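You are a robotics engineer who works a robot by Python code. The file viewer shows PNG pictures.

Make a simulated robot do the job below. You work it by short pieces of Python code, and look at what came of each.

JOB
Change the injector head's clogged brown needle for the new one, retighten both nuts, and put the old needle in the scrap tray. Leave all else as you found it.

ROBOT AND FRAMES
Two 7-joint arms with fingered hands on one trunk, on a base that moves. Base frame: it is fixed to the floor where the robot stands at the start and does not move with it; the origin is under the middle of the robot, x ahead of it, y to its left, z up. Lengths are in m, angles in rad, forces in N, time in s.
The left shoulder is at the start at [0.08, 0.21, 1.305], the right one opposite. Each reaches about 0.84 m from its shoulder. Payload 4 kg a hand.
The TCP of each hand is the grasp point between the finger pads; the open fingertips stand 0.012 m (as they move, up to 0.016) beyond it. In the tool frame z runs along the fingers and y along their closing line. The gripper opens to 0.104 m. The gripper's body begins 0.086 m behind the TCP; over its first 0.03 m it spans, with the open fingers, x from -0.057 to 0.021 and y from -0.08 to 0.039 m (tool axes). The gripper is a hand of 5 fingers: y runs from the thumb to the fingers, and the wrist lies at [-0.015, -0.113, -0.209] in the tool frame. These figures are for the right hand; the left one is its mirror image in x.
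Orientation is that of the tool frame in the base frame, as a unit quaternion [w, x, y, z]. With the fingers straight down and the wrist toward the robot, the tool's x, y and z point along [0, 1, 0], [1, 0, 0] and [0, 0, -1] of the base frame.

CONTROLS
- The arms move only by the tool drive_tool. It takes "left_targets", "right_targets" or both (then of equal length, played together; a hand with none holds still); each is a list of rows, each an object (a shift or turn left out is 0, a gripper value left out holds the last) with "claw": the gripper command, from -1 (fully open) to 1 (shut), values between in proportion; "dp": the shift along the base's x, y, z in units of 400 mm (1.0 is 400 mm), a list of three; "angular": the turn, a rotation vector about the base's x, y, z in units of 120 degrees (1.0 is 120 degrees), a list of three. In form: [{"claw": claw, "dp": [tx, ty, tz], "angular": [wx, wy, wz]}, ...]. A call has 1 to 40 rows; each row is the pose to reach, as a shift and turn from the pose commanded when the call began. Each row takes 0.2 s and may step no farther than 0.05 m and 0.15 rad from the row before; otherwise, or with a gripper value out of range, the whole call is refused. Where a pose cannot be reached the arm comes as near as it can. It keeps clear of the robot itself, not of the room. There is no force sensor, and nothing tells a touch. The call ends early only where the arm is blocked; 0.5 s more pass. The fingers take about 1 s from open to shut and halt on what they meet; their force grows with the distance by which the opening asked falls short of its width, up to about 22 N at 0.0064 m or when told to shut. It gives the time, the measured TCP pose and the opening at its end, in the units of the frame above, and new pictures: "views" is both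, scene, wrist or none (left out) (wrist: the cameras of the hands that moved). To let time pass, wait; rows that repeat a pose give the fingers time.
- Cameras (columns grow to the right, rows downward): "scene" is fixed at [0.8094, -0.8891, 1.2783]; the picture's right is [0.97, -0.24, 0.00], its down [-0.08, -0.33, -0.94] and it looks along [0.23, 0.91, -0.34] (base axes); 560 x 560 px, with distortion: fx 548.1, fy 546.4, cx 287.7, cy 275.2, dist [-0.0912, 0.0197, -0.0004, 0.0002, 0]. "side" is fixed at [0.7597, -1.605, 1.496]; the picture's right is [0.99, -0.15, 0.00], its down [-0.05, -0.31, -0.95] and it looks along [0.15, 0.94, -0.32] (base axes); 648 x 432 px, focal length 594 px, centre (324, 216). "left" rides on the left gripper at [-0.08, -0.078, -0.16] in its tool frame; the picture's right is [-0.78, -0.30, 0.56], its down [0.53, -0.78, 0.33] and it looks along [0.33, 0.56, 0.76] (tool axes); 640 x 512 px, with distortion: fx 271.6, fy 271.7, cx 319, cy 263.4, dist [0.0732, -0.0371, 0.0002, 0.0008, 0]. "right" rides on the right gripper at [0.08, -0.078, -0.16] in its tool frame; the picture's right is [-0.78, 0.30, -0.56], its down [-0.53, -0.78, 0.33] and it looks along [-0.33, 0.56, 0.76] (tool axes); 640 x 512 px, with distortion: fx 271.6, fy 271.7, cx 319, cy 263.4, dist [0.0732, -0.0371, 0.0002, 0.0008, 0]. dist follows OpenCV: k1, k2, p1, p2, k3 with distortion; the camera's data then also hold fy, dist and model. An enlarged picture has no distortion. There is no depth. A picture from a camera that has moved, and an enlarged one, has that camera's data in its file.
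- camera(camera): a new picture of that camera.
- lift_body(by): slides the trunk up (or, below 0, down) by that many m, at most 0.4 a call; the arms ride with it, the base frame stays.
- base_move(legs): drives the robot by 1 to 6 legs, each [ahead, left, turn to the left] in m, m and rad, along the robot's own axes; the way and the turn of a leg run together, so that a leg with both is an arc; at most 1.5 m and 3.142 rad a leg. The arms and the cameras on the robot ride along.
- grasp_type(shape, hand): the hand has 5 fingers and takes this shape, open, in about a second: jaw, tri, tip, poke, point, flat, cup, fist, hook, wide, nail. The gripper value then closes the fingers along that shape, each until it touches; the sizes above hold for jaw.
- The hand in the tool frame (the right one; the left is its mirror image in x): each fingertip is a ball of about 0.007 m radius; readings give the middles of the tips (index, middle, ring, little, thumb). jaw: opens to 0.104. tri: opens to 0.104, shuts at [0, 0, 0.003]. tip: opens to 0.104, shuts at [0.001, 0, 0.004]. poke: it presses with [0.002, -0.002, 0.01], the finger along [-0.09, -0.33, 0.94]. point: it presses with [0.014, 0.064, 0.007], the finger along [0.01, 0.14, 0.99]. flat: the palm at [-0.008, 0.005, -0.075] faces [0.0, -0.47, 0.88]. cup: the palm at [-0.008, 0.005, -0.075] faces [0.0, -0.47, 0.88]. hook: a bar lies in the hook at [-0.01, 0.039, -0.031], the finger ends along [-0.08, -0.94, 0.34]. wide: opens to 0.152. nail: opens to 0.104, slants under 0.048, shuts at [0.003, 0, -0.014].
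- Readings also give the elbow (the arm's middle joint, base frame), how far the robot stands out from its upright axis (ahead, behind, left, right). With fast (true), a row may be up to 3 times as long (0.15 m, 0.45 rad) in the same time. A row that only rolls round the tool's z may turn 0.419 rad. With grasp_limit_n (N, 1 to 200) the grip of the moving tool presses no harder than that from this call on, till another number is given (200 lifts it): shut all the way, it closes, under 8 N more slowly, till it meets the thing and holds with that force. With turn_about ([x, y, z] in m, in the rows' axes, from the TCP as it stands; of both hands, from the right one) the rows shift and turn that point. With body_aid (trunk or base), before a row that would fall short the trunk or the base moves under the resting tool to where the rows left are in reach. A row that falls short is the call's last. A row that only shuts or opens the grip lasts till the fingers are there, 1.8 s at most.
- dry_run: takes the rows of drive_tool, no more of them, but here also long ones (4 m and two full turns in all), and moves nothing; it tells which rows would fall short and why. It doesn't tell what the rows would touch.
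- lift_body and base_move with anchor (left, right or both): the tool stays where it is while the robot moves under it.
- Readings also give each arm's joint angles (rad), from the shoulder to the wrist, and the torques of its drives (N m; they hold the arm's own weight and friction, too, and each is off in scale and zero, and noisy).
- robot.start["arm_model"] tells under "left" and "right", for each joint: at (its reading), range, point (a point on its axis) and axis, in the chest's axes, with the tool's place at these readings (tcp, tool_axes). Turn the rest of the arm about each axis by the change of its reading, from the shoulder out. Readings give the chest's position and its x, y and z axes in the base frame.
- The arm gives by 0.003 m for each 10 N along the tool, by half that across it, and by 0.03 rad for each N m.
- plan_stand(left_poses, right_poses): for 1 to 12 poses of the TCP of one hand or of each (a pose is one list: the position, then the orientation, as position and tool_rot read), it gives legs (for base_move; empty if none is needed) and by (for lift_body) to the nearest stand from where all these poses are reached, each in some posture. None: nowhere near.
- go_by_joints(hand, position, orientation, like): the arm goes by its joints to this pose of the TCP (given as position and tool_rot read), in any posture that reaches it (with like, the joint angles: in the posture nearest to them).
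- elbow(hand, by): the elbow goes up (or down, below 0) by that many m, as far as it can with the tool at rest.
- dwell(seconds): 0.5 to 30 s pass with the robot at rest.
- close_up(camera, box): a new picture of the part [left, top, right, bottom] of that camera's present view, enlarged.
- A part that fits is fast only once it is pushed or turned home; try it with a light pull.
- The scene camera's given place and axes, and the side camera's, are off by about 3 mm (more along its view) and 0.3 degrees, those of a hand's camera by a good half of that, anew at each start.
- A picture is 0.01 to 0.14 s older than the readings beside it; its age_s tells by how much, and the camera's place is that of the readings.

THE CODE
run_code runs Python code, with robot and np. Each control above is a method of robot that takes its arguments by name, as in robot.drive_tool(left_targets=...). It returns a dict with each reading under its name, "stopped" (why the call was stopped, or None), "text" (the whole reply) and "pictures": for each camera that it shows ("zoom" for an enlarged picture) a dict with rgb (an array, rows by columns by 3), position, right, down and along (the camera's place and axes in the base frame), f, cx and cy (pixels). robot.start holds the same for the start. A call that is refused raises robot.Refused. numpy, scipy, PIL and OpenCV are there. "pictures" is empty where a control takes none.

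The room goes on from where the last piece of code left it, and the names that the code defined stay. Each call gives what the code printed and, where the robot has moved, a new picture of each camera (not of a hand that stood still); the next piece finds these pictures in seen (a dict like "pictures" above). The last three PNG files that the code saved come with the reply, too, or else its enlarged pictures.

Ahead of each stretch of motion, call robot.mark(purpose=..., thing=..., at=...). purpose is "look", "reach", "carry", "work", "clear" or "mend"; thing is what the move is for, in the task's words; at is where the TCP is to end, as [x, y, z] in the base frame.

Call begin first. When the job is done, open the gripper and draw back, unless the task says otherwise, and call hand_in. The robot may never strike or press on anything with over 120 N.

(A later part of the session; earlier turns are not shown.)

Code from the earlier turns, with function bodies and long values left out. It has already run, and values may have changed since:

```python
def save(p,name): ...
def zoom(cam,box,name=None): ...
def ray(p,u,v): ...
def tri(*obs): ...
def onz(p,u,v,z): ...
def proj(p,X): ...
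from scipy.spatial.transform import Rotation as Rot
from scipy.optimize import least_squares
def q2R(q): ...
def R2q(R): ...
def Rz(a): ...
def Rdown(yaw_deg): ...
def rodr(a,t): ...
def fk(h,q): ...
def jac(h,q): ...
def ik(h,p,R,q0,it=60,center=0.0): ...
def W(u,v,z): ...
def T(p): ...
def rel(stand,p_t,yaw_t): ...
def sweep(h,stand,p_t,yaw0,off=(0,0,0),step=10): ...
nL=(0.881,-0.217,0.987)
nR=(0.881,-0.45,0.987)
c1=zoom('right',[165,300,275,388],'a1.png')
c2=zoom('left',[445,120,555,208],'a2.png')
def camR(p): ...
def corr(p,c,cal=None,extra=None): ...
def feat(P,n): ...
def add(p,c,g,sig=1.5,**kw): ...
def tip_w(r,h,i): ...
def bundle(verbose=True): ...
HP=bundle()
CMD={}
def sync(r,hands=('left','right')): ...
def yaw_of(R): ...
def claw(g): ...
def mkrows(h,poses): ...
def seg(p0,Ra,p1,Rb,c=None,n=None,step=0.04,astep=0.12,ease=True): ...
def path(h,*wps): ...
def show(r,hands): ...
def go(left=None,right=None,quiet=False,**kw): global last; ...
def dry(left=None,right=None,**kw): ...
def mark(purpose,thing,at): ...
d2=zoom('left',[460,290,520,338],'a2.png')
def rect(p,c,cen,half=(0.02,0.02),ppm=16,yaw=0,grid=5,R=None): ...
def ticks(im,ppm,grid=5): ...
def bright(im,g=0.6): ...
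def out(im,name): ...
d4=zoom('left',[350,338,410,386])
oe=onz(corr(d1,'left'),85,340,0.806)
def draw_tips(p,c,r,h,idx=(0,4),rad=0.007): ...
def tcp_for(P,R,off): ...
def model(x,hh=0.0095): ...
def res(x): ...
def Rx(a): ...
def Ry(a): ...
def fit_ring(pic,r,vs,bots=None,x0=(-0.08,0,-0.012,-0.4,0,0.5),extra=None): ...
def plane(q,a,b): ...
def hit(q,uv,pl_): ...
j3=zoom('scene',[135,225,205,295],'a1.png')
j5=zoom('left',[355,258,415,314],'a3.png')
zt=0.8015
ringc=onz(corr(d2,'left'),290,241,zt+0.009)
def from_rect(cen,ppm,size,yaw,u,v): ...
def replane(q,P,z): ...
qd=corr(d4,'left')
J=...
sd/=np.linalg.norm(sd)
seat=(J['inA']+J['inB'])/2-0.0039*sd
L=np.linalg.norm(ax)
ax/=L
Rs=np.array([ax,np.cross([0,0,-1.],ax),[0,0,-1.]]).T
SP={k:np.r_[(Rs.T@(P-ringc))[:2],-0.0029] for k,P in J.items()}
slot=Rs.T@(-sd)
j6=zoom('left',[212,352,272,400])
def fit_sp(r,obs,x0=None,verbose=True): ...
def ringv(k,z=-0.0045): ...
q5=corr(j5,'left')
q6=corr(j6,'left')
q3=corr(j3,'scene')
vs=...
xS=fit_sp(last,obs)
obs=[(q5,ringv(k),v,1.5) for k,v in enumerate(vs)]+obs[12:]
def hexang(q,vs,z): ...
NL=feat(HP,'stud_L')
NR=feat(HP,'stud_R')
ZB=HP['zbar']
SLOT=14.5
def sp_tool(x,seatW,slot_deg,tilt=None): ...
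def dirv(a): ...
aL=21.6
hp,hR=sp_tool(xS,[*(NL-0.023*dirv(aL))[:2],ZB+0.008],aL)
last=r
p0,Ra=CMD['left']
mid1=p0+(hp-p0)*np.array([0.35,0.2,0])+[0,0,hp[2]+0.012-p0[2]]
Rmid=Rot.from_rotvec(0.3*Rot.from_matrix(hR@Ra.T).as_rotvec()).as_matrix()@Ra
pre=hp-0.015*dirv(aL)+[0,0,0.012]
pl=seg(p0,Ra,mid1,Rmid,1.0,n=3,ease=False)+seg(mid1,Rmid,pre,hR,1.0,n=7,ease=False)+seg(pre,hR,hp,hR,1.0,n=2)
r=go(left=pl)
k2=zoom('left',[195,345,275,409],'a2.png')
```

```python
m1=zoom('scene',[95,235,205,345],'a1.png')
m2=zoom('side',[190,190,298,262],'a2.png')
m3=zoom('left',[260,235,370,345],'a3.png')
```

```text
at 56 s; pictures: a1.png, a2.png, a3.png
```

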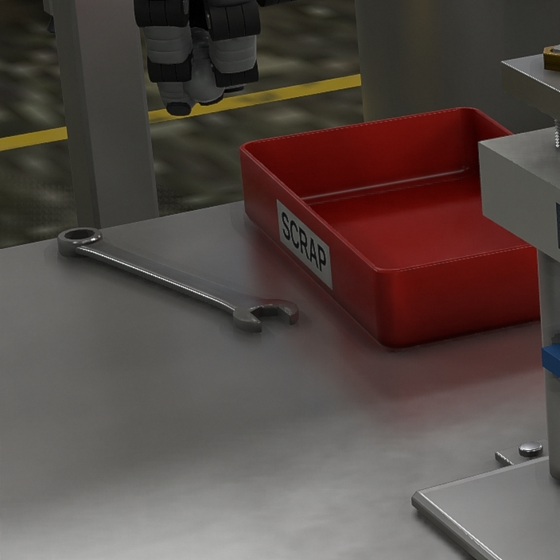

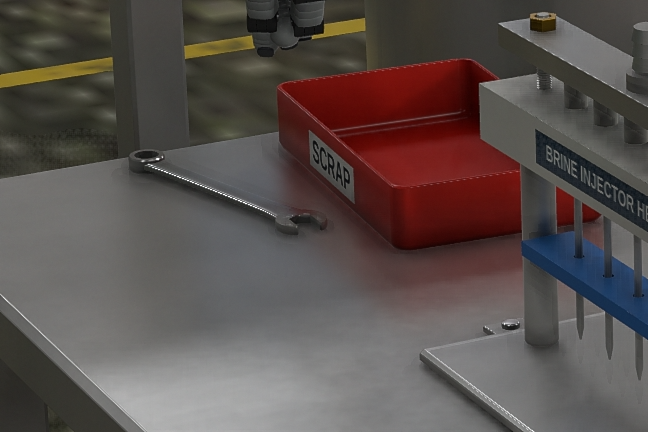

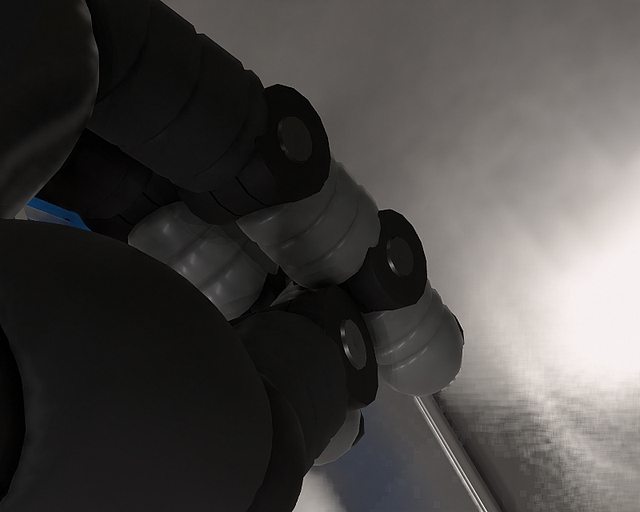

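```python
rg_=onz(corr(m1,'scene'),79,235,0.81);jw=onz(corr(m1,'scene'),268,311,0.8065);print(T(rg_),T(jw),np.linalg.norm(rg_-jw),np.degrees(np.arctan2(*(T(jw)-T(rg_))[1::-1])))
sync(last,('right',))
offR=np.array([0.0025,-0.0015,-0.014]);TILT=Rx(-2.0)
def nutpose(N,z,yaw_t,off=None,tilt=None):
    R=Rdown(yaw_t+21.6)@(TILT if tilt is None else tilt)
    return tcp_for([N[0],N[1],z],R,offR if off is None else off),R
hv=nutpose(NR,1.008,-90)
pl=path('right',(hv[0],hv[1],claw(0.026)))
st_=[(*nutpose(NR,0.99,y),None) for y in range(-90,211,20)]
print(len(pl));print(dry(right=pl+st_))
```

```text
[0.8106 0.1836 0.81  ] [0.8515 0.0398 0.8065] 0.14958700681550693 -74.10689321369425
16
every row is in reach
right fingertips at the last pose, as now bent (base frame): [[0.95, -0.141, 0.975], [0.936, -0.131, 0.974], [0.923, -0.121, 0.978], [0.913, -0.109, 0.997], [1.018, -0.045, 0.972]]
at 56 s; pictures: scene, side
```

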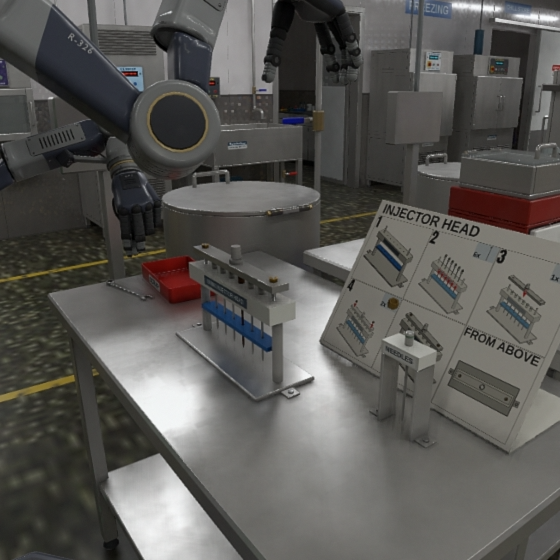

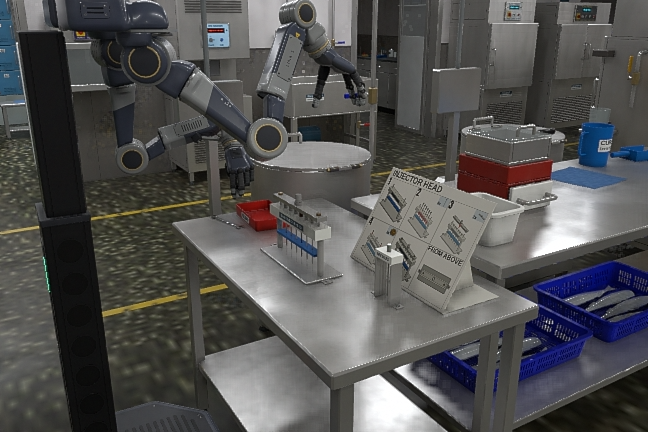

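```python
mark('reach','right nut',hv[0])
r=robot.grasp_type(shape='nail',hand='right')
r=go(right=pl);print(r['right_fingertips'],[tip_w(r,'right',i) for i in(0,4)],NR)
n1=zoom('scene',[235,235,315,315],'a1.png')
n2=zoom('right',[260,250,370,370],'a2.png')
```

```text
right t 60.7 pos [ 0.9848 -0.0958  0.9931] err mm [ 2.0497 -0.9639 -0.9609] rot err deg [-0.17 -0.23  0.08] yaw -68.3 gap 0.0257
   q [0.0, 0.529, -0.501, 1.239, -0.421, -1.95, 1.833] tq [-0.07, 10.5, 0.86, 4.66, -0.73, -0.17, -0.06] stopped None
[[0.0022, 0.0206, -0.0139], [-0.009, -0.0042, -0.047], [-0.0255, -0.0066, -0.0545], [-0.0362, -0.0073, -0.0622], [0.0018, -0.0209, -0.0149]] [array([ 0.9942, -0.1136,  1.0078]), array([ 0.9785, -0.0752,  1.0072])] [ 0.9843 -0.0921  0.9901]
at 61 s; pictures: scene, right, side, a1.png, a2.png
```

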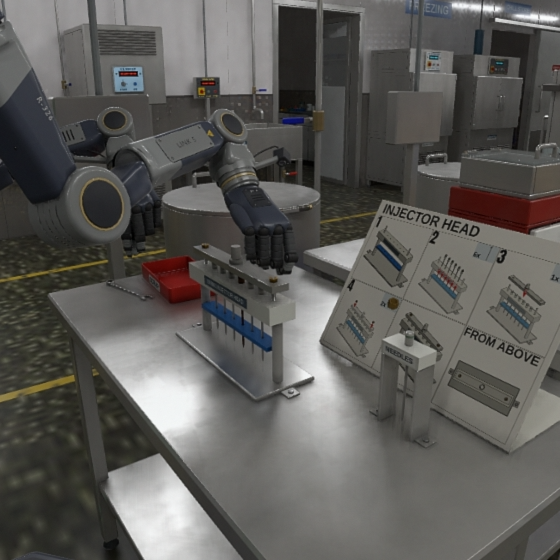

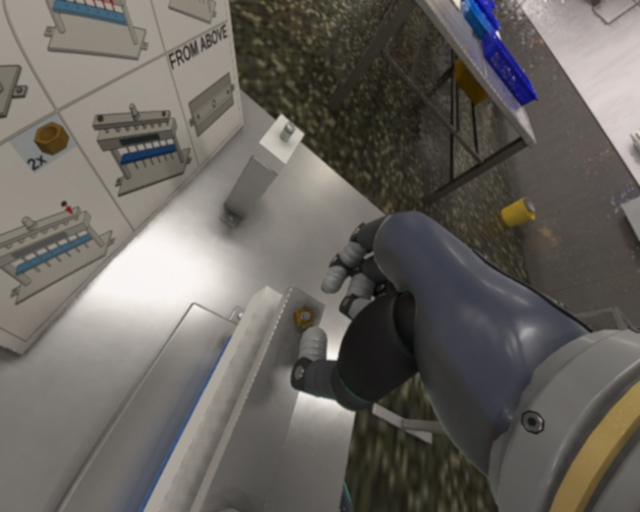

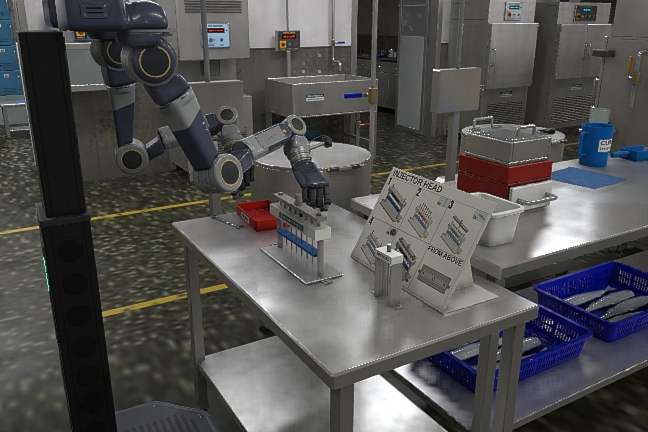

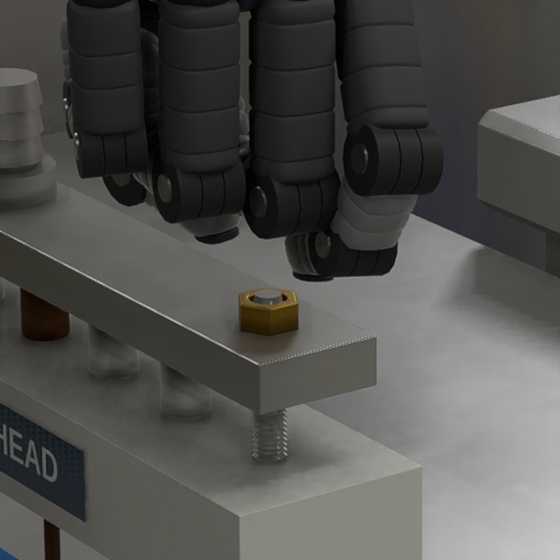

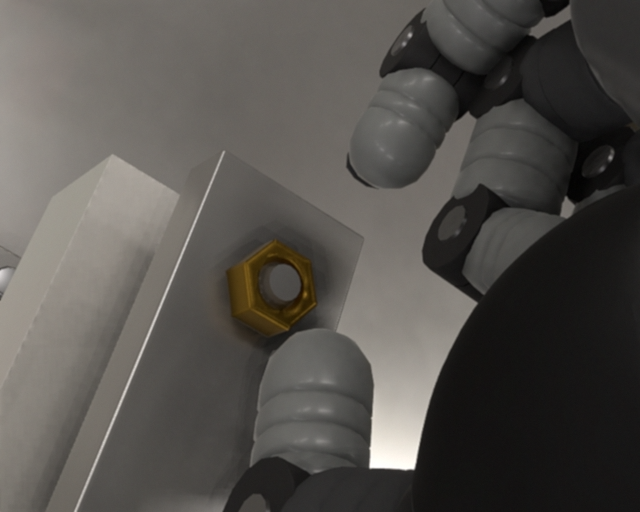

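```python
add(n2,'right','r2',stud_R=(283,283),bart_BR=(223,152),bart_FR=(363,237),blkt_BR=(112,155))
add(k2,'left','l2',3,bart_FL=(345,496))
HP=bundle();NL=feat(HP,'stud_L');NR=feat(HP,'stud_R');ZB=HP['zbar'];print(NL,NR)
print('stud by this view',onz(corr(n2,'right'),283,283,NR[2]))
out(draw_tips(n2,'right',last,'right'),'a1.png')
out(draw_tips(n1,'scene',last,'right'),'a2.png')
n3=zoom('right',[255,105,325,175],'a3.png')
```

```text
hx 0.944 +- 0.51; hy 0.0146 +- 0.44; yaw 0.3777 +- 1.58; s 0.1151 +- 0.31; zs 0.9897 +- 0.79; bw 0.0157 +- 0.09; bl 0.1349 +- 0.32; zbar 0.9822 +- 0.78; zbarb 1.013 +- 0.79; bt 0.0113 +- 0.29; kw 0.0249 +- 0.13; kl 0.1401 +- 0.32; zk 0.9501 +- 0.81; kt 0.0295 +- 0.32; bo 0.162 +- 0.49; zbo 0.806 +- 1.08; pw 0.0579 +- 0.29; pl 0.1477 +- 0.42; zp 0.8061 +- 1.04; 
scene [ 1.2025 -2.457   4.51  ] [ 0.3557  0.0606 -0.0895]
side [ 0.6081  1.2543 -1.9132] [-0.1434  0.144  -0.1171]
left [-0.3971 -0.0049 -3.1219] [-0.1068  0.0526  0.1297]
right [ 0.7962 -0.0379  0.6792] [ 0.0555 -0.0555  0.0645]
l0 [-0.151  -0.0237 -0.0236] [ 0.0526 -0.0316  0.0429]
l1 [-0.041  -0.0148 -0.067 ] [-0.0207  0.0077  0.0181]
l2 [0.0359 0.0172 0.0016] [-0.0019  0.0043 -0.0028]
r0 [-0.5122 -0.026  -0.1544] [ 0.0272 -0.1651 -0.0647]
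r1 [-0.3413 -0.0255  0.0538] [ 0.0116 -0.0337  0.0208]
r2 [ 0.4815  0.0263 -0.0194] [-0.0056  0.0428 -0.0031]
res scene None [ 0.9712 -0.1377  1.0471] [-9.786 -2.261]
[0.9015 0.1216 0.9897] [ 0.9864 -0.0923  0.9897]
stud by this view [ 0.9871 -0.0917  0.9897]
at 61 s; pictures: a1.png, a2.png, a3.png
```

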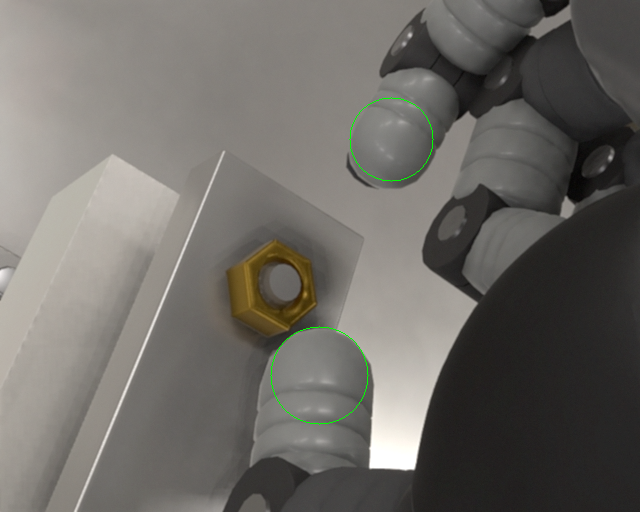

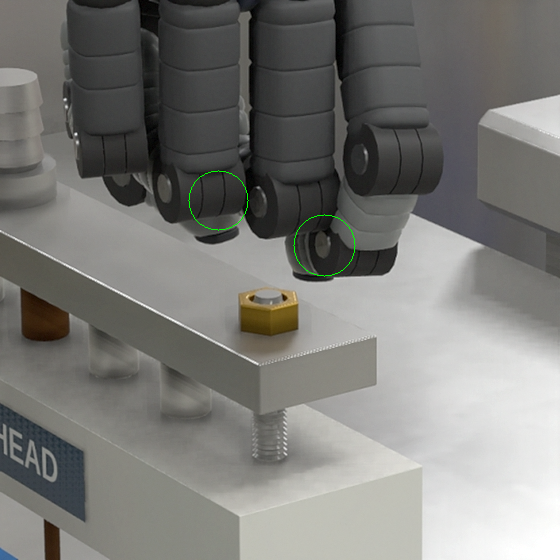

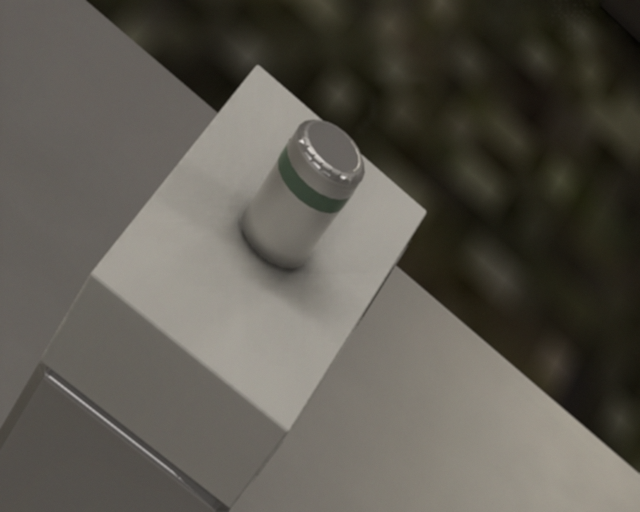

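```python
sync(last,('right',))
NRr=np.array([0.9870,-0.0917,NR[2]]);offR=np.array([0.002,-0.0005,-0.0142])
g=nutpose(NRr,ZB+0.0068,-90)
mark('reach','right nut',g[0])
r=go(right=path('right',(g[0]+[0,0,0.007],g[1],claw(0.023),dict(n=2,ease=False)),(g[0],g[1],claw(0.023),dict(n=2))));print(r['right_fingertips'],[tip_w(r,'right',i) for i in(0,4)])
n4=zoom('right',[270,255,370,355],'a2.png')
r=go(right=[(g[0],g[1],1.0)],grasp_limit_n=14);print(r['right_fingertips'],[tip_w(r,'right',i) for i in(0,4)])
n5=zoom('right',[270,255,370,355],'a3.png')
n6=zoom('scene',[245,250,305,310],'a1.png')
```

```text
right t 62.0 pos [ 0.9847 -0.0906  0.9752] err mm [-0.8068  2.7616  0.4065] rot err deg [0.44 0.24 0.19] yaw -68.2 gap 0.0229
   q [-0.016, 0.525, -0.49, 1.189, -0.403, -1.904, 1.862] tq [0.44, 10.1, 0.73, 4.69, -0.8, -0.16, -0.07] stopped None
[[0.0024, 0.0197, -0.0139], [-0.009, -0.0042, -0.047], [-0.0255, -0.0066, -0.0545], [-0.0362, -0.0073, -0.0622], [0.0021, -0.0194, -0.015]] [array([ 0.9941, -0.1077,  0.9896]), array([ 0.9793, -0.0714,  0.9897])]
right t 63.9 pos [ 0.9838 -0.0905  0.9763] err mm [-1.7068  2.8616  1.5065] rot err deg [0.44 0.24 0.19] yaw -68.2 gap 0.0115
   q [-0.014, 0.525, -0.49, 1.189, -0.405, -1.904, 1.861] tq [-0.48, 10.56, 0.43, 4.83, -0.47, -0.06, -0.02] stopped None
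[[0.0028, 0.013, -0.0145], [-0.0086, -0.0041, -0.0515], [-0.0249, -0.007, -0.0597], [-0.0357, -0.0078, -0.0653], [0.0036, -0.0109, -0.0163]] [array([ 0.9911, -0.1012,  0.9911]), array([ 0.983 , -0.0786,  0.9923])]
at 64 s; pictures: scene, right, side, a2.png, a3.png, a1.png
```

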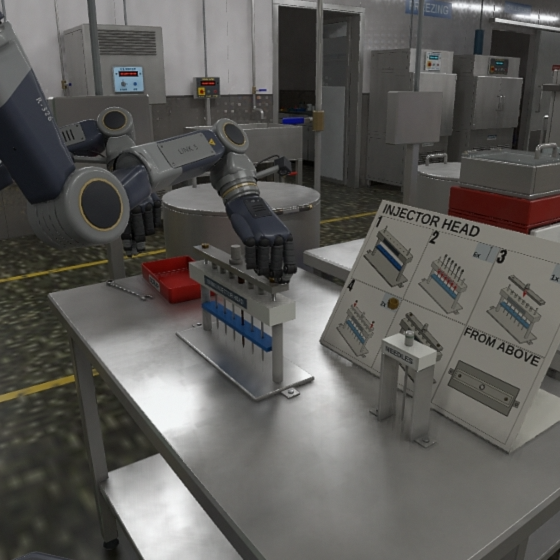

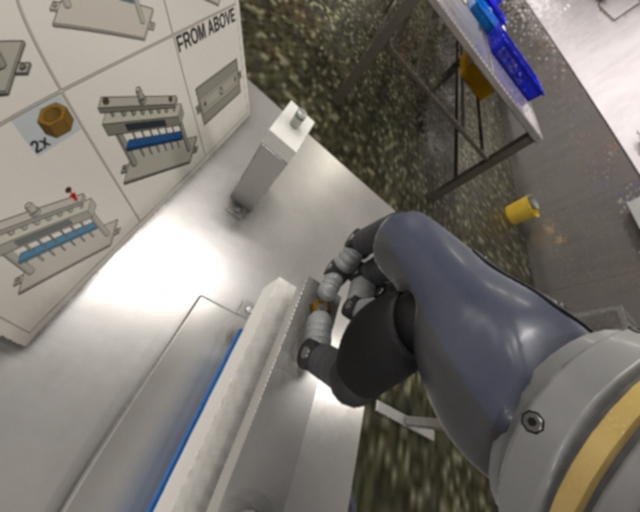

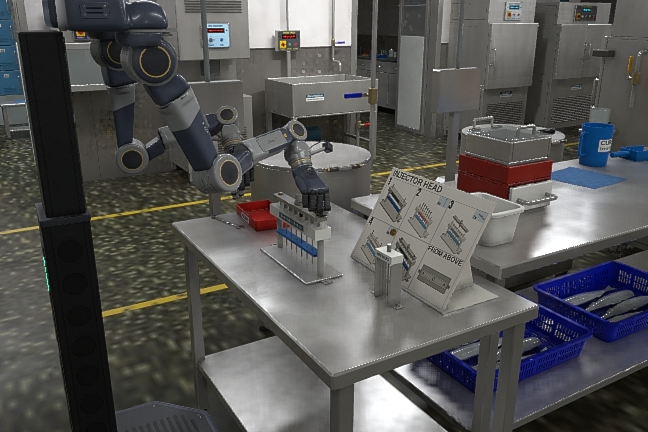

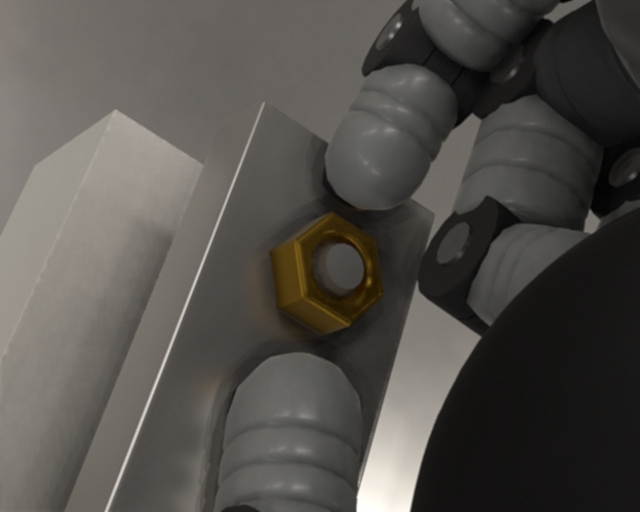

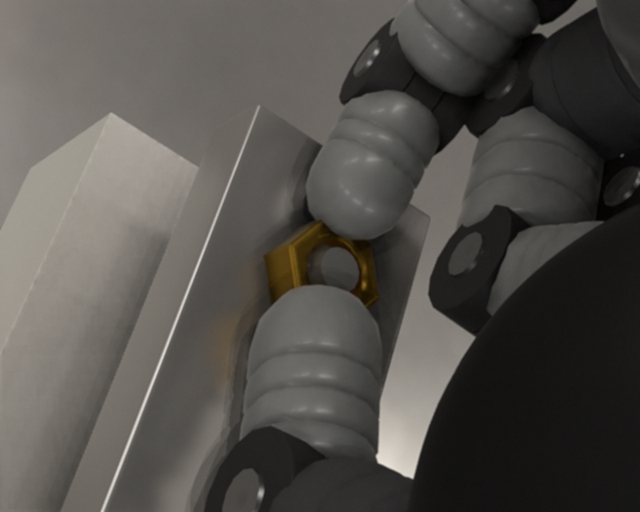

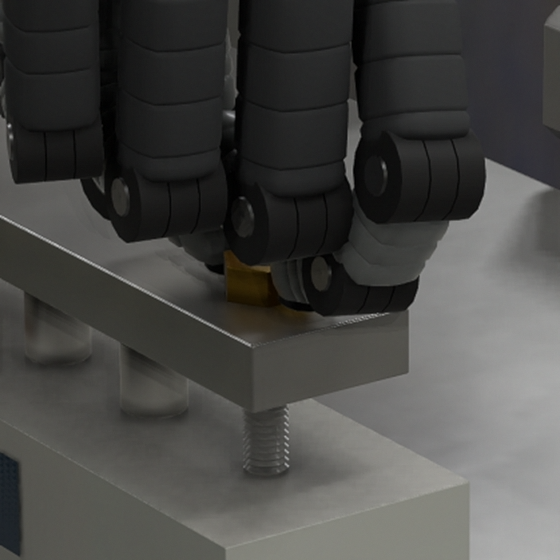

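```python
corrR=np.array([0.0005,-0.002,0])
def np_(N,z,y): 
    p,R=nutpose(N,z,y);return p+corrR,R
g=np_(NRr,ZB+0.0040,-90)
mark('work','right nut',g[0])
r=go(right=[(g[0],g[1],claw(0.019))]);print(r['right_fingertips'],[tip_w(r,'right',i) for i in(0,4)])
r=go(right=[(g[0],g[1],1.0)],grasp_limit_n=200);print(r['right_fingertips'],[tip_w(r,'right',i) for i in(0,4)])
n5=zoom('right',[270,255,370,355],'a2.png')
r=go(right=[(*np_(NRr,ZB+0.0040,y),1.0) for y in(-84,-78,-72,-66,-60)]);print(r['right_fingertips'],[tip_w(r,'right',i) for i in(0,4)])
n7=zoom('right',[270,255,370,355],'a3.png')
n6=zoom('scene',[245,250,305,310],'a1.png')
```

```text
right t 64.6 pos [ 0.9845 -0.0933  0.9738] err mm [-1.5068  2.0616  1.8065] rot err deg [0.46 0.12 0.3 ] yaw -68.1 gap 0.0151
   q [-0.009, 0.52, -0.49, 1.19, -0.408, -1.897, 1.859] tq [0.45, 8.76, 0.98, 3.92, -0.6, -0.37, -0.09] stopped None
[[0.0031, 0.0156, -0.0139], [-0.009, -0.0036, -0.0535], [-0.0249, -0.007, -0.0597], [-0.0357, -0.0078, -0.0653], [0.0035, -0.0128, -0.0161]] [array([ 0.993 , -0.1063,  0.9881]), array([ 0.9828, -0.0797,  0.9896])]
right t 65.3 pos [ 0.9862 -0.0961  0.9748] err mm [ 0.1932 -0.7384  2.8065] rot err deg [ 0.26 -0.03  0.08] yaw -68.3 gap 0.0112
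   q [-0.007, 0.52, -0.49, 1.19, -0.408, -1.897, 1.859] tq [-0.66, 8.24, 0.54, 3.66, 0.04, 0.05, -0.16] stopped None
[[0.0034, 0.0114, -0.0148], [-0.0091, -0.0042, -0.0473], [-0.0242, -0.0064, -0.0549], [-0.0357, -0.0082, -0.0626], [0.0027, -0.0147, -0.0161]] [array([ 0.9934, -0.105 ,  0.99  ]), array([ 0.9831, -0.081 ,  0.9904])]
right t 66.7 pos [ 0.985  -0.0957  0.9746] err mm [-2.0377  0.1856  2.6065] rot err deg [0.05 0.35 0.09] yaw -38.3 gap 0.0091
   q [0.169, 0.326, -0.599, 1.452, -0.485, -1.613, 1.375] tq [-0.5, 6.34, 0.31, 4.25, -0.34, 0.37, -0.11] stopped None
[[0.0046, 0.0106, -0.0146], [-0.008, -0.0038, -0.0576], [-0.0243, -0.0061, -0.0645], [-0.0374, -0.0063, -0.0696], [0.0034, -0.0133, -0.0159]] [array([ 0.9959, -0.0984,  0.9895]), array([ 0.9763, -0.0845,  0.9901])]
at 67 s; pictures: scene, right, side, a2.png, a3.png, a1.png
```

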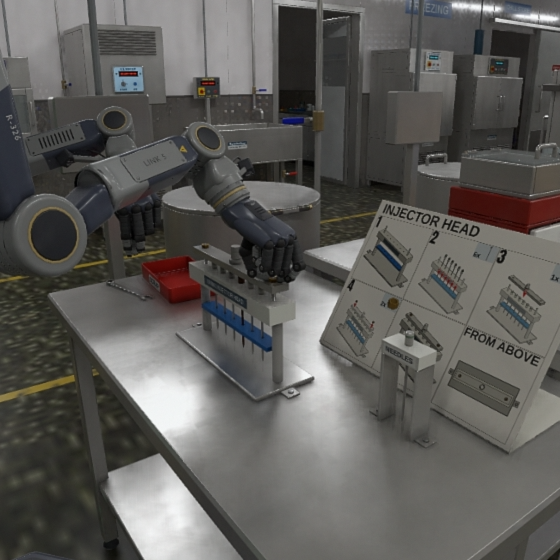

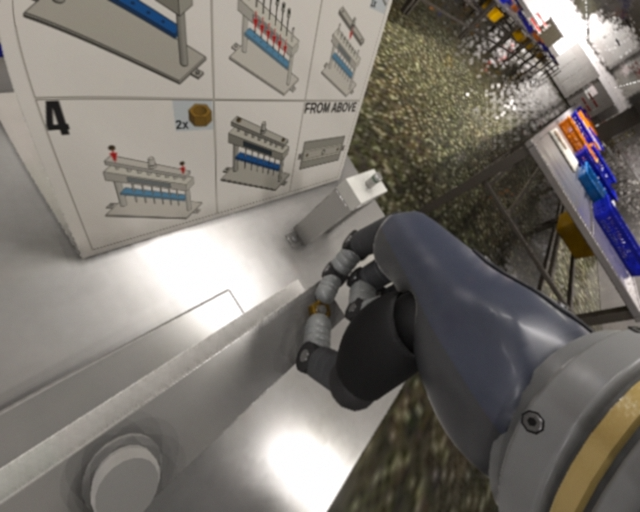

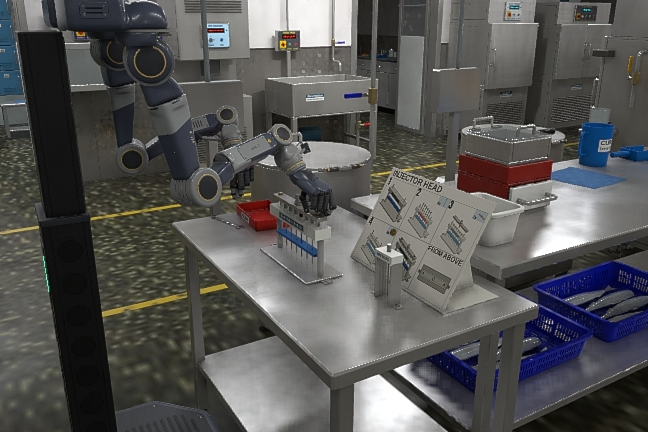

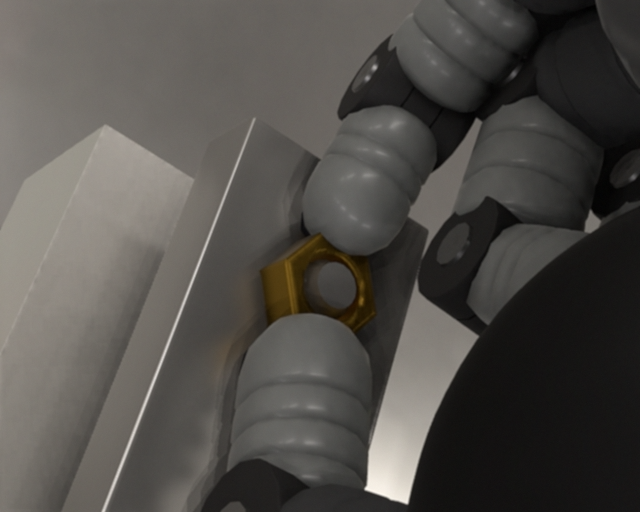

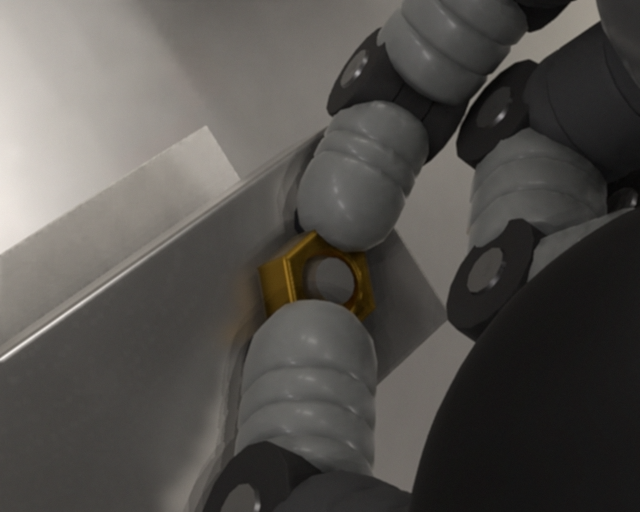

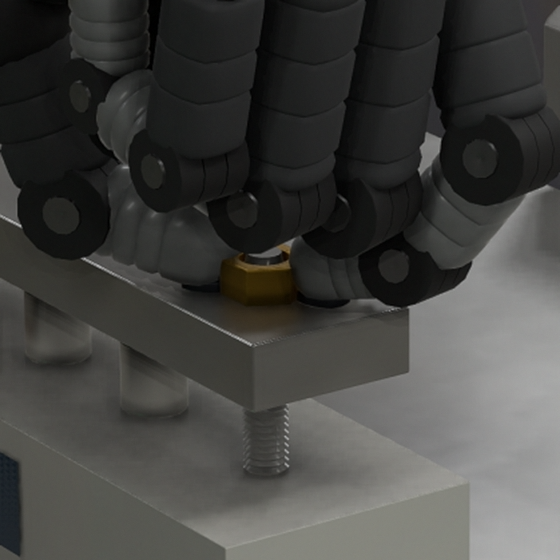

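```python
offR=np.array([0.0038,-0.0014,-0.0152]);corrR=np.zeros(3);PITCH=0.00125
turnR=30.0
def stroke(N,y0,y1,z0,step=12,c=1.0):
    n=int(np.ceil(abs(y1-y0)/step));ys=np.linspace(y0,y1,n+1)[1:]
    return [(*np_(N,z0+PITCH*(y-y0)/360,y),c) for y in ys]
pl=stroke(NRr,-60,90,ZB+0.0068)
mark('work','right nut',pl[-1][0])
r=go(right=pl,grasp_limit_n=12);print(r['right_fingertips'],[tip_w(r,'right',i) for i in(0,4)])
n7=zoom('right',[270,255,370,355],'a3.png')
n6=zoom('scene',[245,250,305,310],'a1.png')
```

```text
right t 69.9 pos [ 0.9892 -0.0891  0.977 ] err mm [-0.6228 -0.593   2.6537] rot err deg [ 0.28 -0.33  0.18] yaw 111.8 gap 0.0078
   q [0.569, 0.679, -0.651, 1.007, 1.073, -1.613, -1.627] tq [-1.64, 11.25, 2.17, 4.44, 1.42, 0.36, -0.07] stopped None
[[0.0044, 0.0093, -0.0141], [-0.0084, -0.0024, -0.0593], [-0.0255, -0.0041, -0.0656], [-0.0365, -0.0057, -0.0708], [0.0041, -0.014, -0.0151]] [array([ 0.9818, -0.0826,  0.9914]), array([ 0.9907, -0.1042,  0.9915])]
at 70 s; pictures: scene, right, side, a3.png, a1.png
```

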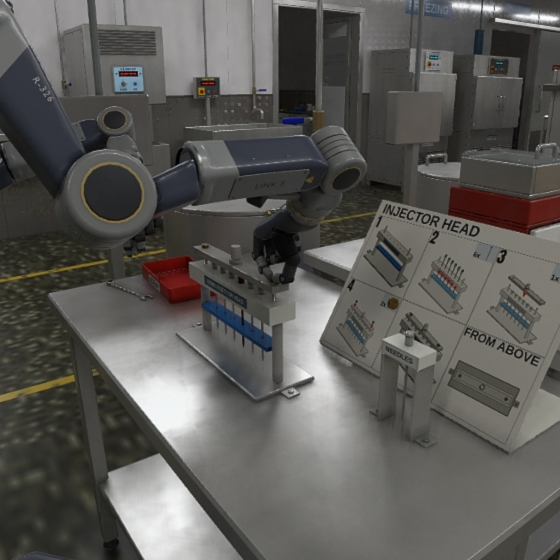

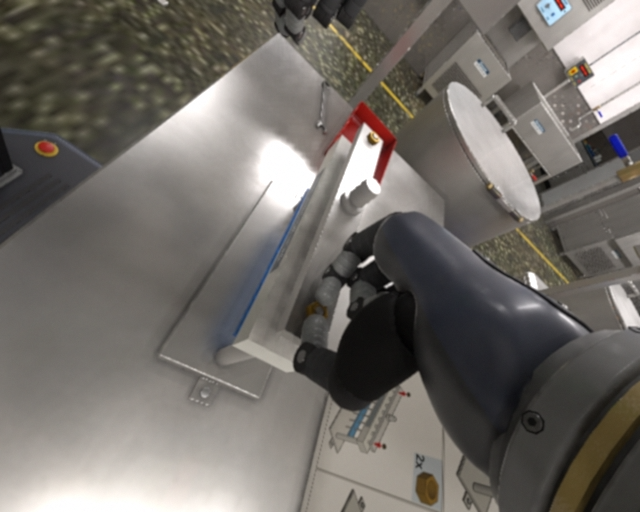

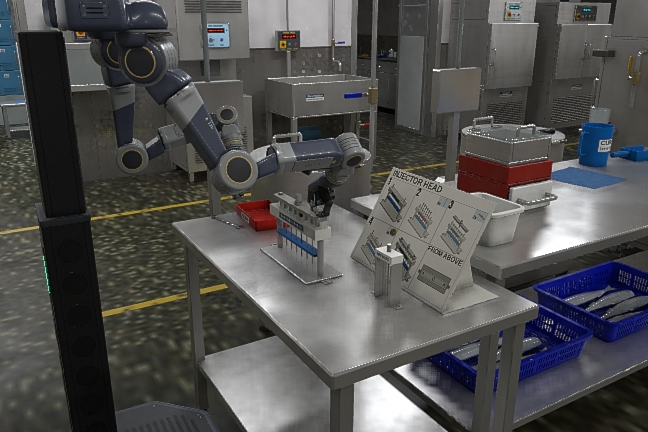

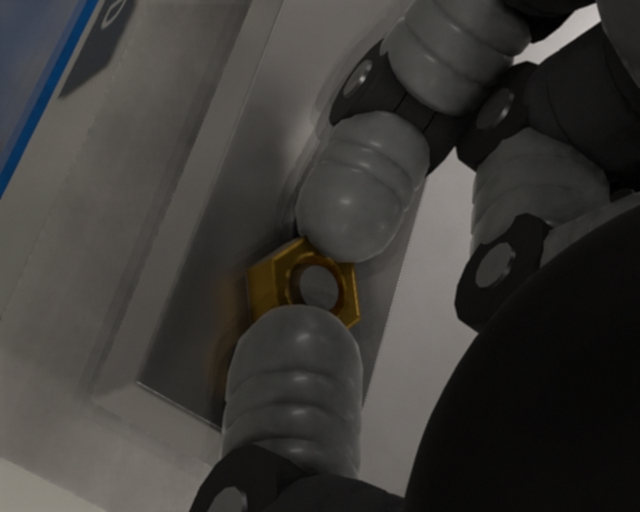

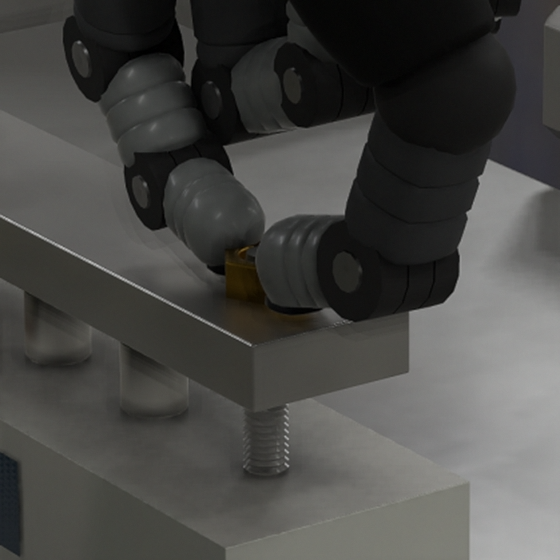

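```python
NRr=np.array([0.9866,-0.0921,NR[2]])
pl=stroke(NRr,90,210,ZB+0.0068)
mark('work','right nut',pl[-1][0])
r=go(right=pl);print(r['right_fingertips'],[tip_w(r,'right',i) for i in(0,4)])
n7=zoom('right',[270,255,370,355],'a3.png')
r=go(right=[(pl[-1][0],pl[-1][1],claw(0.025))]);print(r['right_fingertips'],[tip_w(r,'right',i) for i in(0,4)])
n8=zoom('right',[270,255,370,355],'a2.png')
n6=zoom('scene',[245,250,305,310],'a1.png')
```

```text
right t 72.1 pos [ 0.9823 -0.0886  0.9772] err mm [-0.1234  2.6519  2.9579] rot err deg [  0.37   0.01 -22.84] yaw -151.2 gap 0.0081
   q [0.131, 1.145, -1.445, 0.415, 1.379, -1.899, -2.998] tq [-1.37, 13.57, 2.09, 2.18, 0.94, -0.2, -0.1] stopped None
[[0.0044, 0.0093, -0.0141], [-0.0084, -0.0024, -0.0593], [-0.0255, -0.0041, -0.0656], [-0.0365, -0.0057, -0.0708], [0.0044, -0.0126, -0.0157]] [array([ 0.9767, -0.0968,  0.9916]), array([ 0.9959, -0.0862,  0.9925])]
right t 74.2 pos [ 0.9809 -0.0877  0.9756] err mm [-1.5234  3.5519  1.3579] rot err deg [  0.04  -0.24 -22.84] yaw -151.2 gap 0.0258
   q [0.131, 1.141, -1.447, 0.419, 1.377, -1.899, -2.991] tq [0.06, 14.66, 2.02, 1.47, 0.14, -0.94, 0.07] stopped None
[[0.0028, 0.0197, -0.0139], [-0.0083, -0.0044, -0.0467], [-0.0251, -0.0073, -0.0562], [-0.0363, -0.0092, -0.0628], [0.0034, -0.0202, -0.0146]] [array([ 0.9654, -0.0994,  0.9901]), array([ 1.0006, -0.0807,  0.9896])]
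at 74 s; pictures: scene, right, side, a3.png, a2.png, a1.png
```

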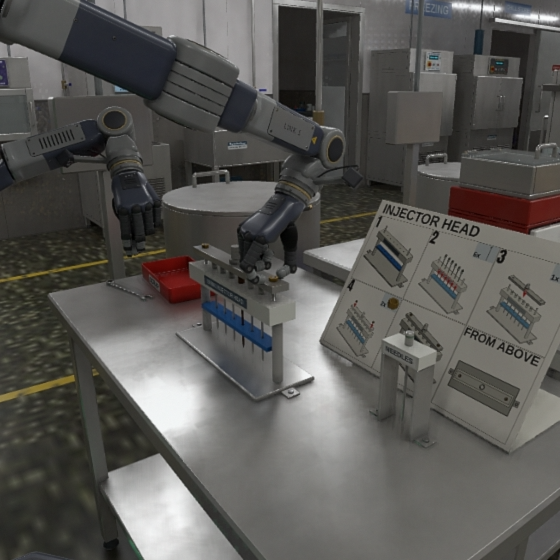

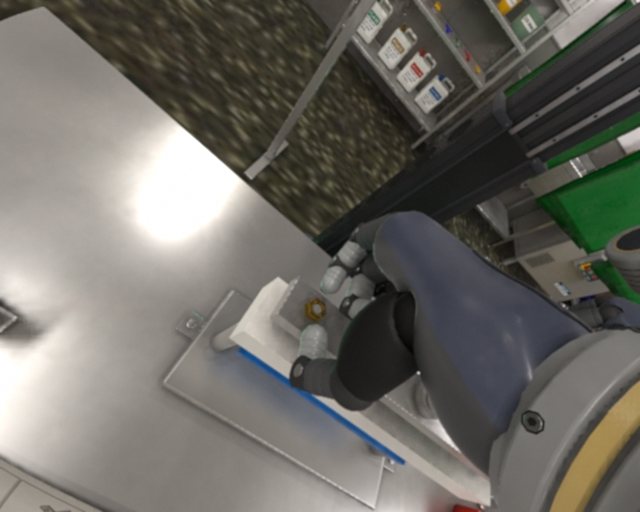

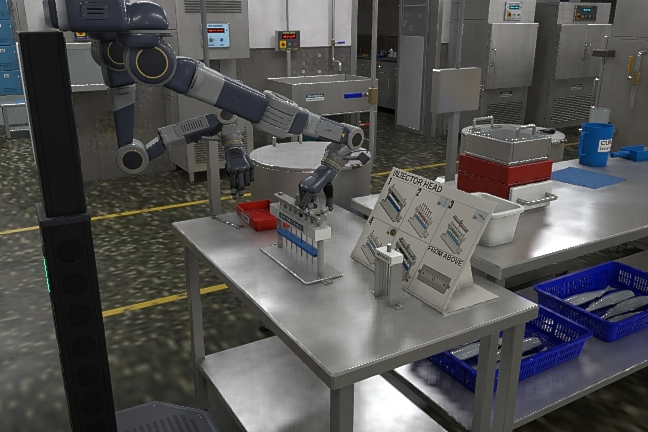

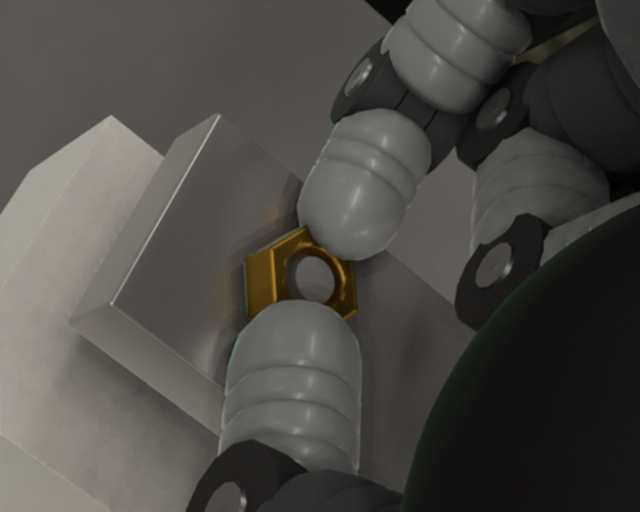

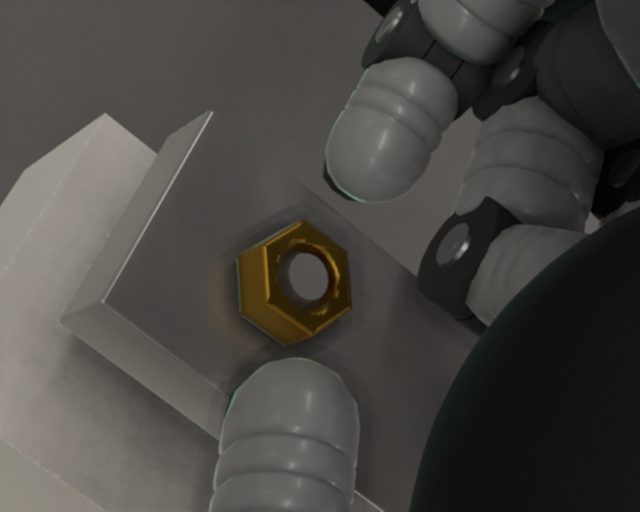

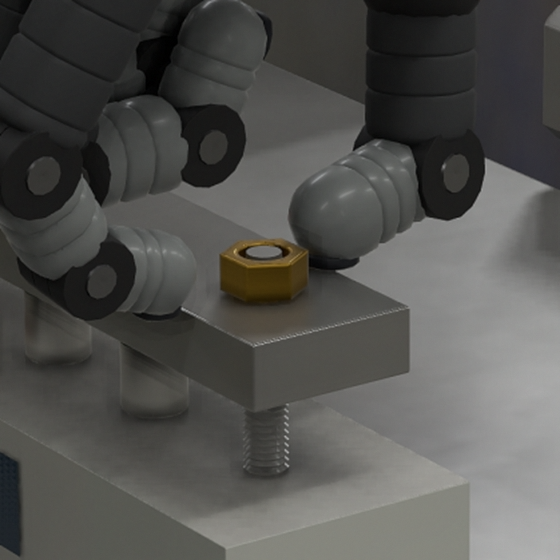

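```python
print(r['text'][:600])
print(robot.dry_run(right_targets=[{'dp':[0,0,0]}])['text'])
print([tip_w(r,'right',i) for i in range(5)])
print(hexang(corr(n8,'right'),[(303,221),(346,254),(352,308),(314,337),(270,304),(266,248)],ZB+0.0075))
print(onz(corr(n8,'right'),308,275,NR[2]))
```

```text
time: 74.2
left_position: [0.7718, 0.0937, 0.9936]
left_tool_rot: [0.023, 0.996, 0.086, 0.029]
left_finger_gap: 0.0
left_shape: tri
left_fingertips: [[-0.0079, -0.0015, 0.0022], [0.0107, -0.0043, -0.0019], [0.0252, -0.0036, -0.0654], [0.0364, -0.005, -0.0694], [-0.0016, 0.0091, -0.0042]]
left_joint angles: [0.117, 0.136, -0.281, 1.689, 0.744, -1.714, -1.445]
left_joint torques: [0.08, 5.74, 0.17, 5.46, 0.85, 0.21, 0.02]
left_elbow: [0.4705, 0.1667, 1.1057]
right_position: [0.9809, -0.0877, 0.9756]
right_tool_rot: [0.014, 0.86, -0.509, -0.007]
right_finger_gap: 0.0258
right_shape: nail
right_fi
every row is in reach
right fingertips at the last pose, as now bent (base frame): [[0.966, -0.101, 0.99], [0.982, -0.079, 1.022], [0.977, -0.062, 1.031], [0.973, -0.052, 1.037], [1.001, -0.081, 0.99]]
[array([ 0.9654, -0.0994,  0.9901]), array([ 0.982 , -0.0775,  1.0221]), array([ 0.9767, -0.0612,  1.0315]), array([ 0.9731, -0.0504,  1.038 ]), array([ 1.0006, -0.0807,  0.9896])]
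(array([ 0.9876, -0.0901,  0.9897]), np.float64(-5.055874545660525), np.float64(0.00724608355039702))
[ 0.9875 -0.0905  0.9897]
at 74 s; pictures: scene, side
```

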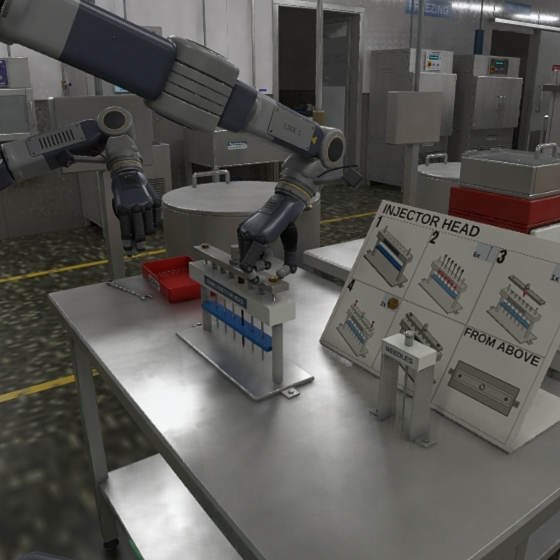

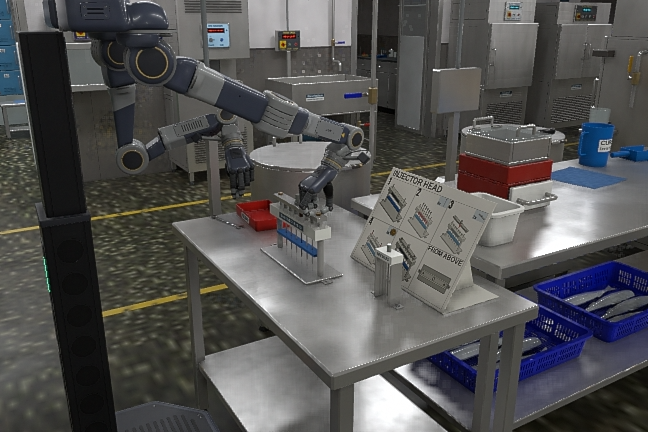

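```python
import re,ast
def getcmd(h,r=None):
    r=r or last
    F=np.array(r[h+'_fingertips']);acc=[]
    for k in range(4):
        d=(k-1.5)*0.00025
        t=robot.dry_run(**{h+'_targets':[{'dp':[d/0.4]*3}]})['text']
        acc.append(np.array(ast.literal_eval(re.search(r'\[\[.*\]\]',t).group(0)))-d)
    P=np.mean(acc,0);R=q2R(r[h+'_tool_rot'])
    Rf,_=Rot.align_vectors(P-P.mean(0),F-F.mean(0));Rf=Rf.as_matrix()
    p=P.mean(0)-R@F.mean(0)
    return p,R,np.degrees(Rot.from_matrix(Rf@R.T).as_rotvec()),np.abs(P-(p+F@R.T)).max()
p,R,dr,e=getcmd('right');print(p,last['right_position'],dr,e)
CMD['right']=[p,R]
NRr=np.array([0.9868,-0.0916,NR[2]]);offR=np.array([0.004,-0.0016,-0.015])
turnR=273.0
def gripz(turn): return max(ZB+0.0055,ZB+PITCH*turn/360+0.0022)
def back(N,y0,y1,z0,z1,gap=0.025,step=20):
    n=int(np.ceil(abs(y1-y0)/step));ys=np.linspace(y0,y1,n+1)[1:]
    rows=[(CMD['right'][0],CMD['right'][1],claw(gap))]
    for i,y in enumerate(ys):
        t=(i+1)/n;lift=0.004*min(1,(i+1)/1.0,(n-1-i)/1.0)
        rows.append((*np_(N,z0+(z1-z0)*t+lift,y),claw(gap)))
    return rows
pl=back(NRr,187.2,-56.7,ZB+0.0068,gripz(turnR))[1:]
mark('reach','right nut',pl[-1][0])
r=go(right=pl);print([tip_w(r,'right',i) for i in(0,4)])
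n8=zoom('right',[270,255,370,355],'a2.png')
pl=[(CMD['right'][0],CMD['right'][1],1.0)]+stroke(NRr,-56.7,178.3,gripz(turnR)+0.0005,step=16)
mark('work','right nut',pl[-1][0])
r=go(right=pl);print(r['right_fingertips'],[tip_w(r,'right',i) for i in(0,4)])
n7=zoom('right',[270,255,370,355],'a3.png')
n6=zoom('scene',[245,250,305,310],'a1.png')
```

```text
[ 0.981  -0.0887  0.9754] [0.9809, -0.0877, 0.9756] [-0.0723  0.1529  0.8212] 0.0007922890584488584
Traceback (most recent call last):
  File "code57", line 28, in <module>
    r=go(right=pl);print([tip_w(r,'right',i) for i in(0,4)])
  File "code15", line 41, in go
    r=robot.drive_tool(**a,**kw);last=r
Refused: row 1 steps farther than a row can; nothing moved
at 74 s; pictures: scene, side
```

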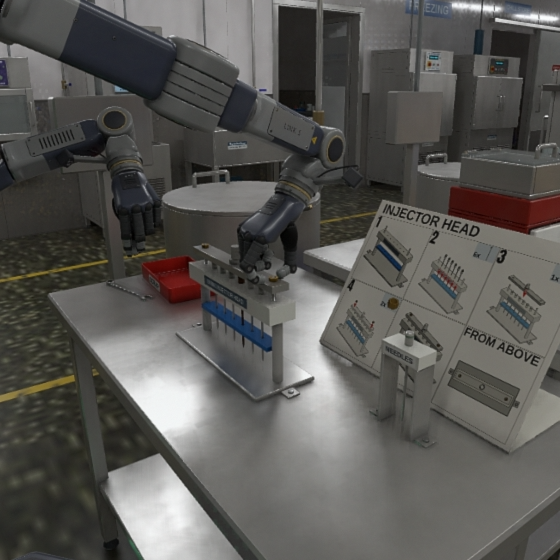

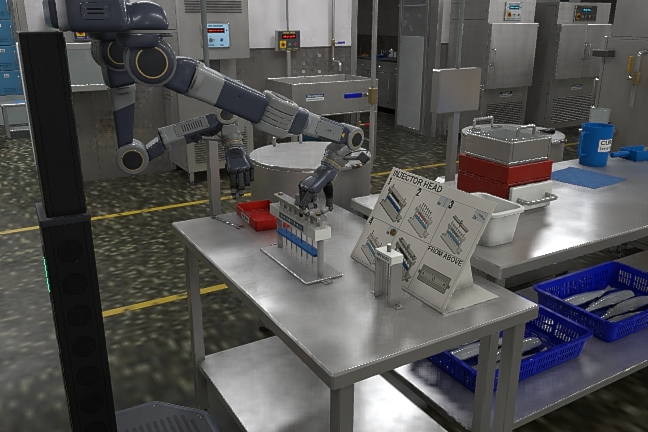

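```python
def back(N,y0,y1,z0,z1,gap=0.025,step=18,lift=0.004,opening=True):
    s=np.sign(y1-y0);a=y0+s*8;b=y1-s*8
    n=int(np.ceil(abs(b-a)/step));ys=np.linspace(a,b,n+1)
    rows=[(CMD['right'][0],CMD['right'][1],claw(gap))] if opening else []
    for i,y in enumerate(ys): rows.append((*np_(N,z0+(z1-z0)*i/n+lift,y),claw(gap)))
    rows.append((*np_(N,z1,y1),claw(gap)))
    return rows
pl=back(NRr,187.2,-56.7,ZB+0.0068,gripz(turnR),opening=False)
mark('reach','right nut',pl[-1][0])
r=go(right=pl);print([tip_w(r,'right',i) for i in(0,4)])
n8=zoom('right',[270,255,370,355],'a2.png')
pl=[(CMD['right'][0],CMD['right'][1],1.0)]+stroke(NRr,-56.7,178.3,gripz(turnR)+0.0005,step=15)
mark('work','right nut',pl[-1][0])
r=go(right=pl);print(r['right_fingertips'],[tip_w(r,'right',i) for i in(0,4)])
n7=zoom('right',[270,255,370,355],'a3.png')
n6=zoom('scene',[245,250,305,310],'a1.png')
```

```text
right t 77.6 pos [ 0.9865 -0.0963  0.9738] err mm [ 0.2635 -0.2069  1.0677] rot err deg [0.04 0.03 0.28] yaw -34.8 gap 0.0257
   q [0.471, 0.398, -1.011, 1.484, -0.34, -1.62, 1.435] tq [0.01, 6.15, 1.29, 4.23, -0.4, 0.24, -0.11] stopped None
[array([ 1.0039, -0.105 ,  0.9884]), array([ 0.9707, -0.0829,  0.9892])]
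right t 81.9 pos [ 0.9833 -0.0885  0.9751] err mm [-0.1427  0.0613  1.0517] rot err deg [ 0.38 -0.12  0.3 ] yaw -159.8 gap 0.0081
   q [0.14, 1.143, -1.426, 0.365, 1.436, -1.88, -2.911] tq [-1.31, 14.26, 1.8, 1.5, 0.45, -0.09, -0.01] stopped None
[[0.0054, 0.0096, -0.0141], [-0.0079, -0.0014, -0.0586], [-0.0257, -0.0042, -0.066], [-0.0373, -0.0058, -0.0711], [0.0031, -0.0133, -0.0164]] [array([ 0.9766, -0.0968,  0.9895]), array([ 0.9973, -0.0867,  0.9911])]
at 82 s; pictures: scene, right, side, a2.png, a3.png, a1.png
```

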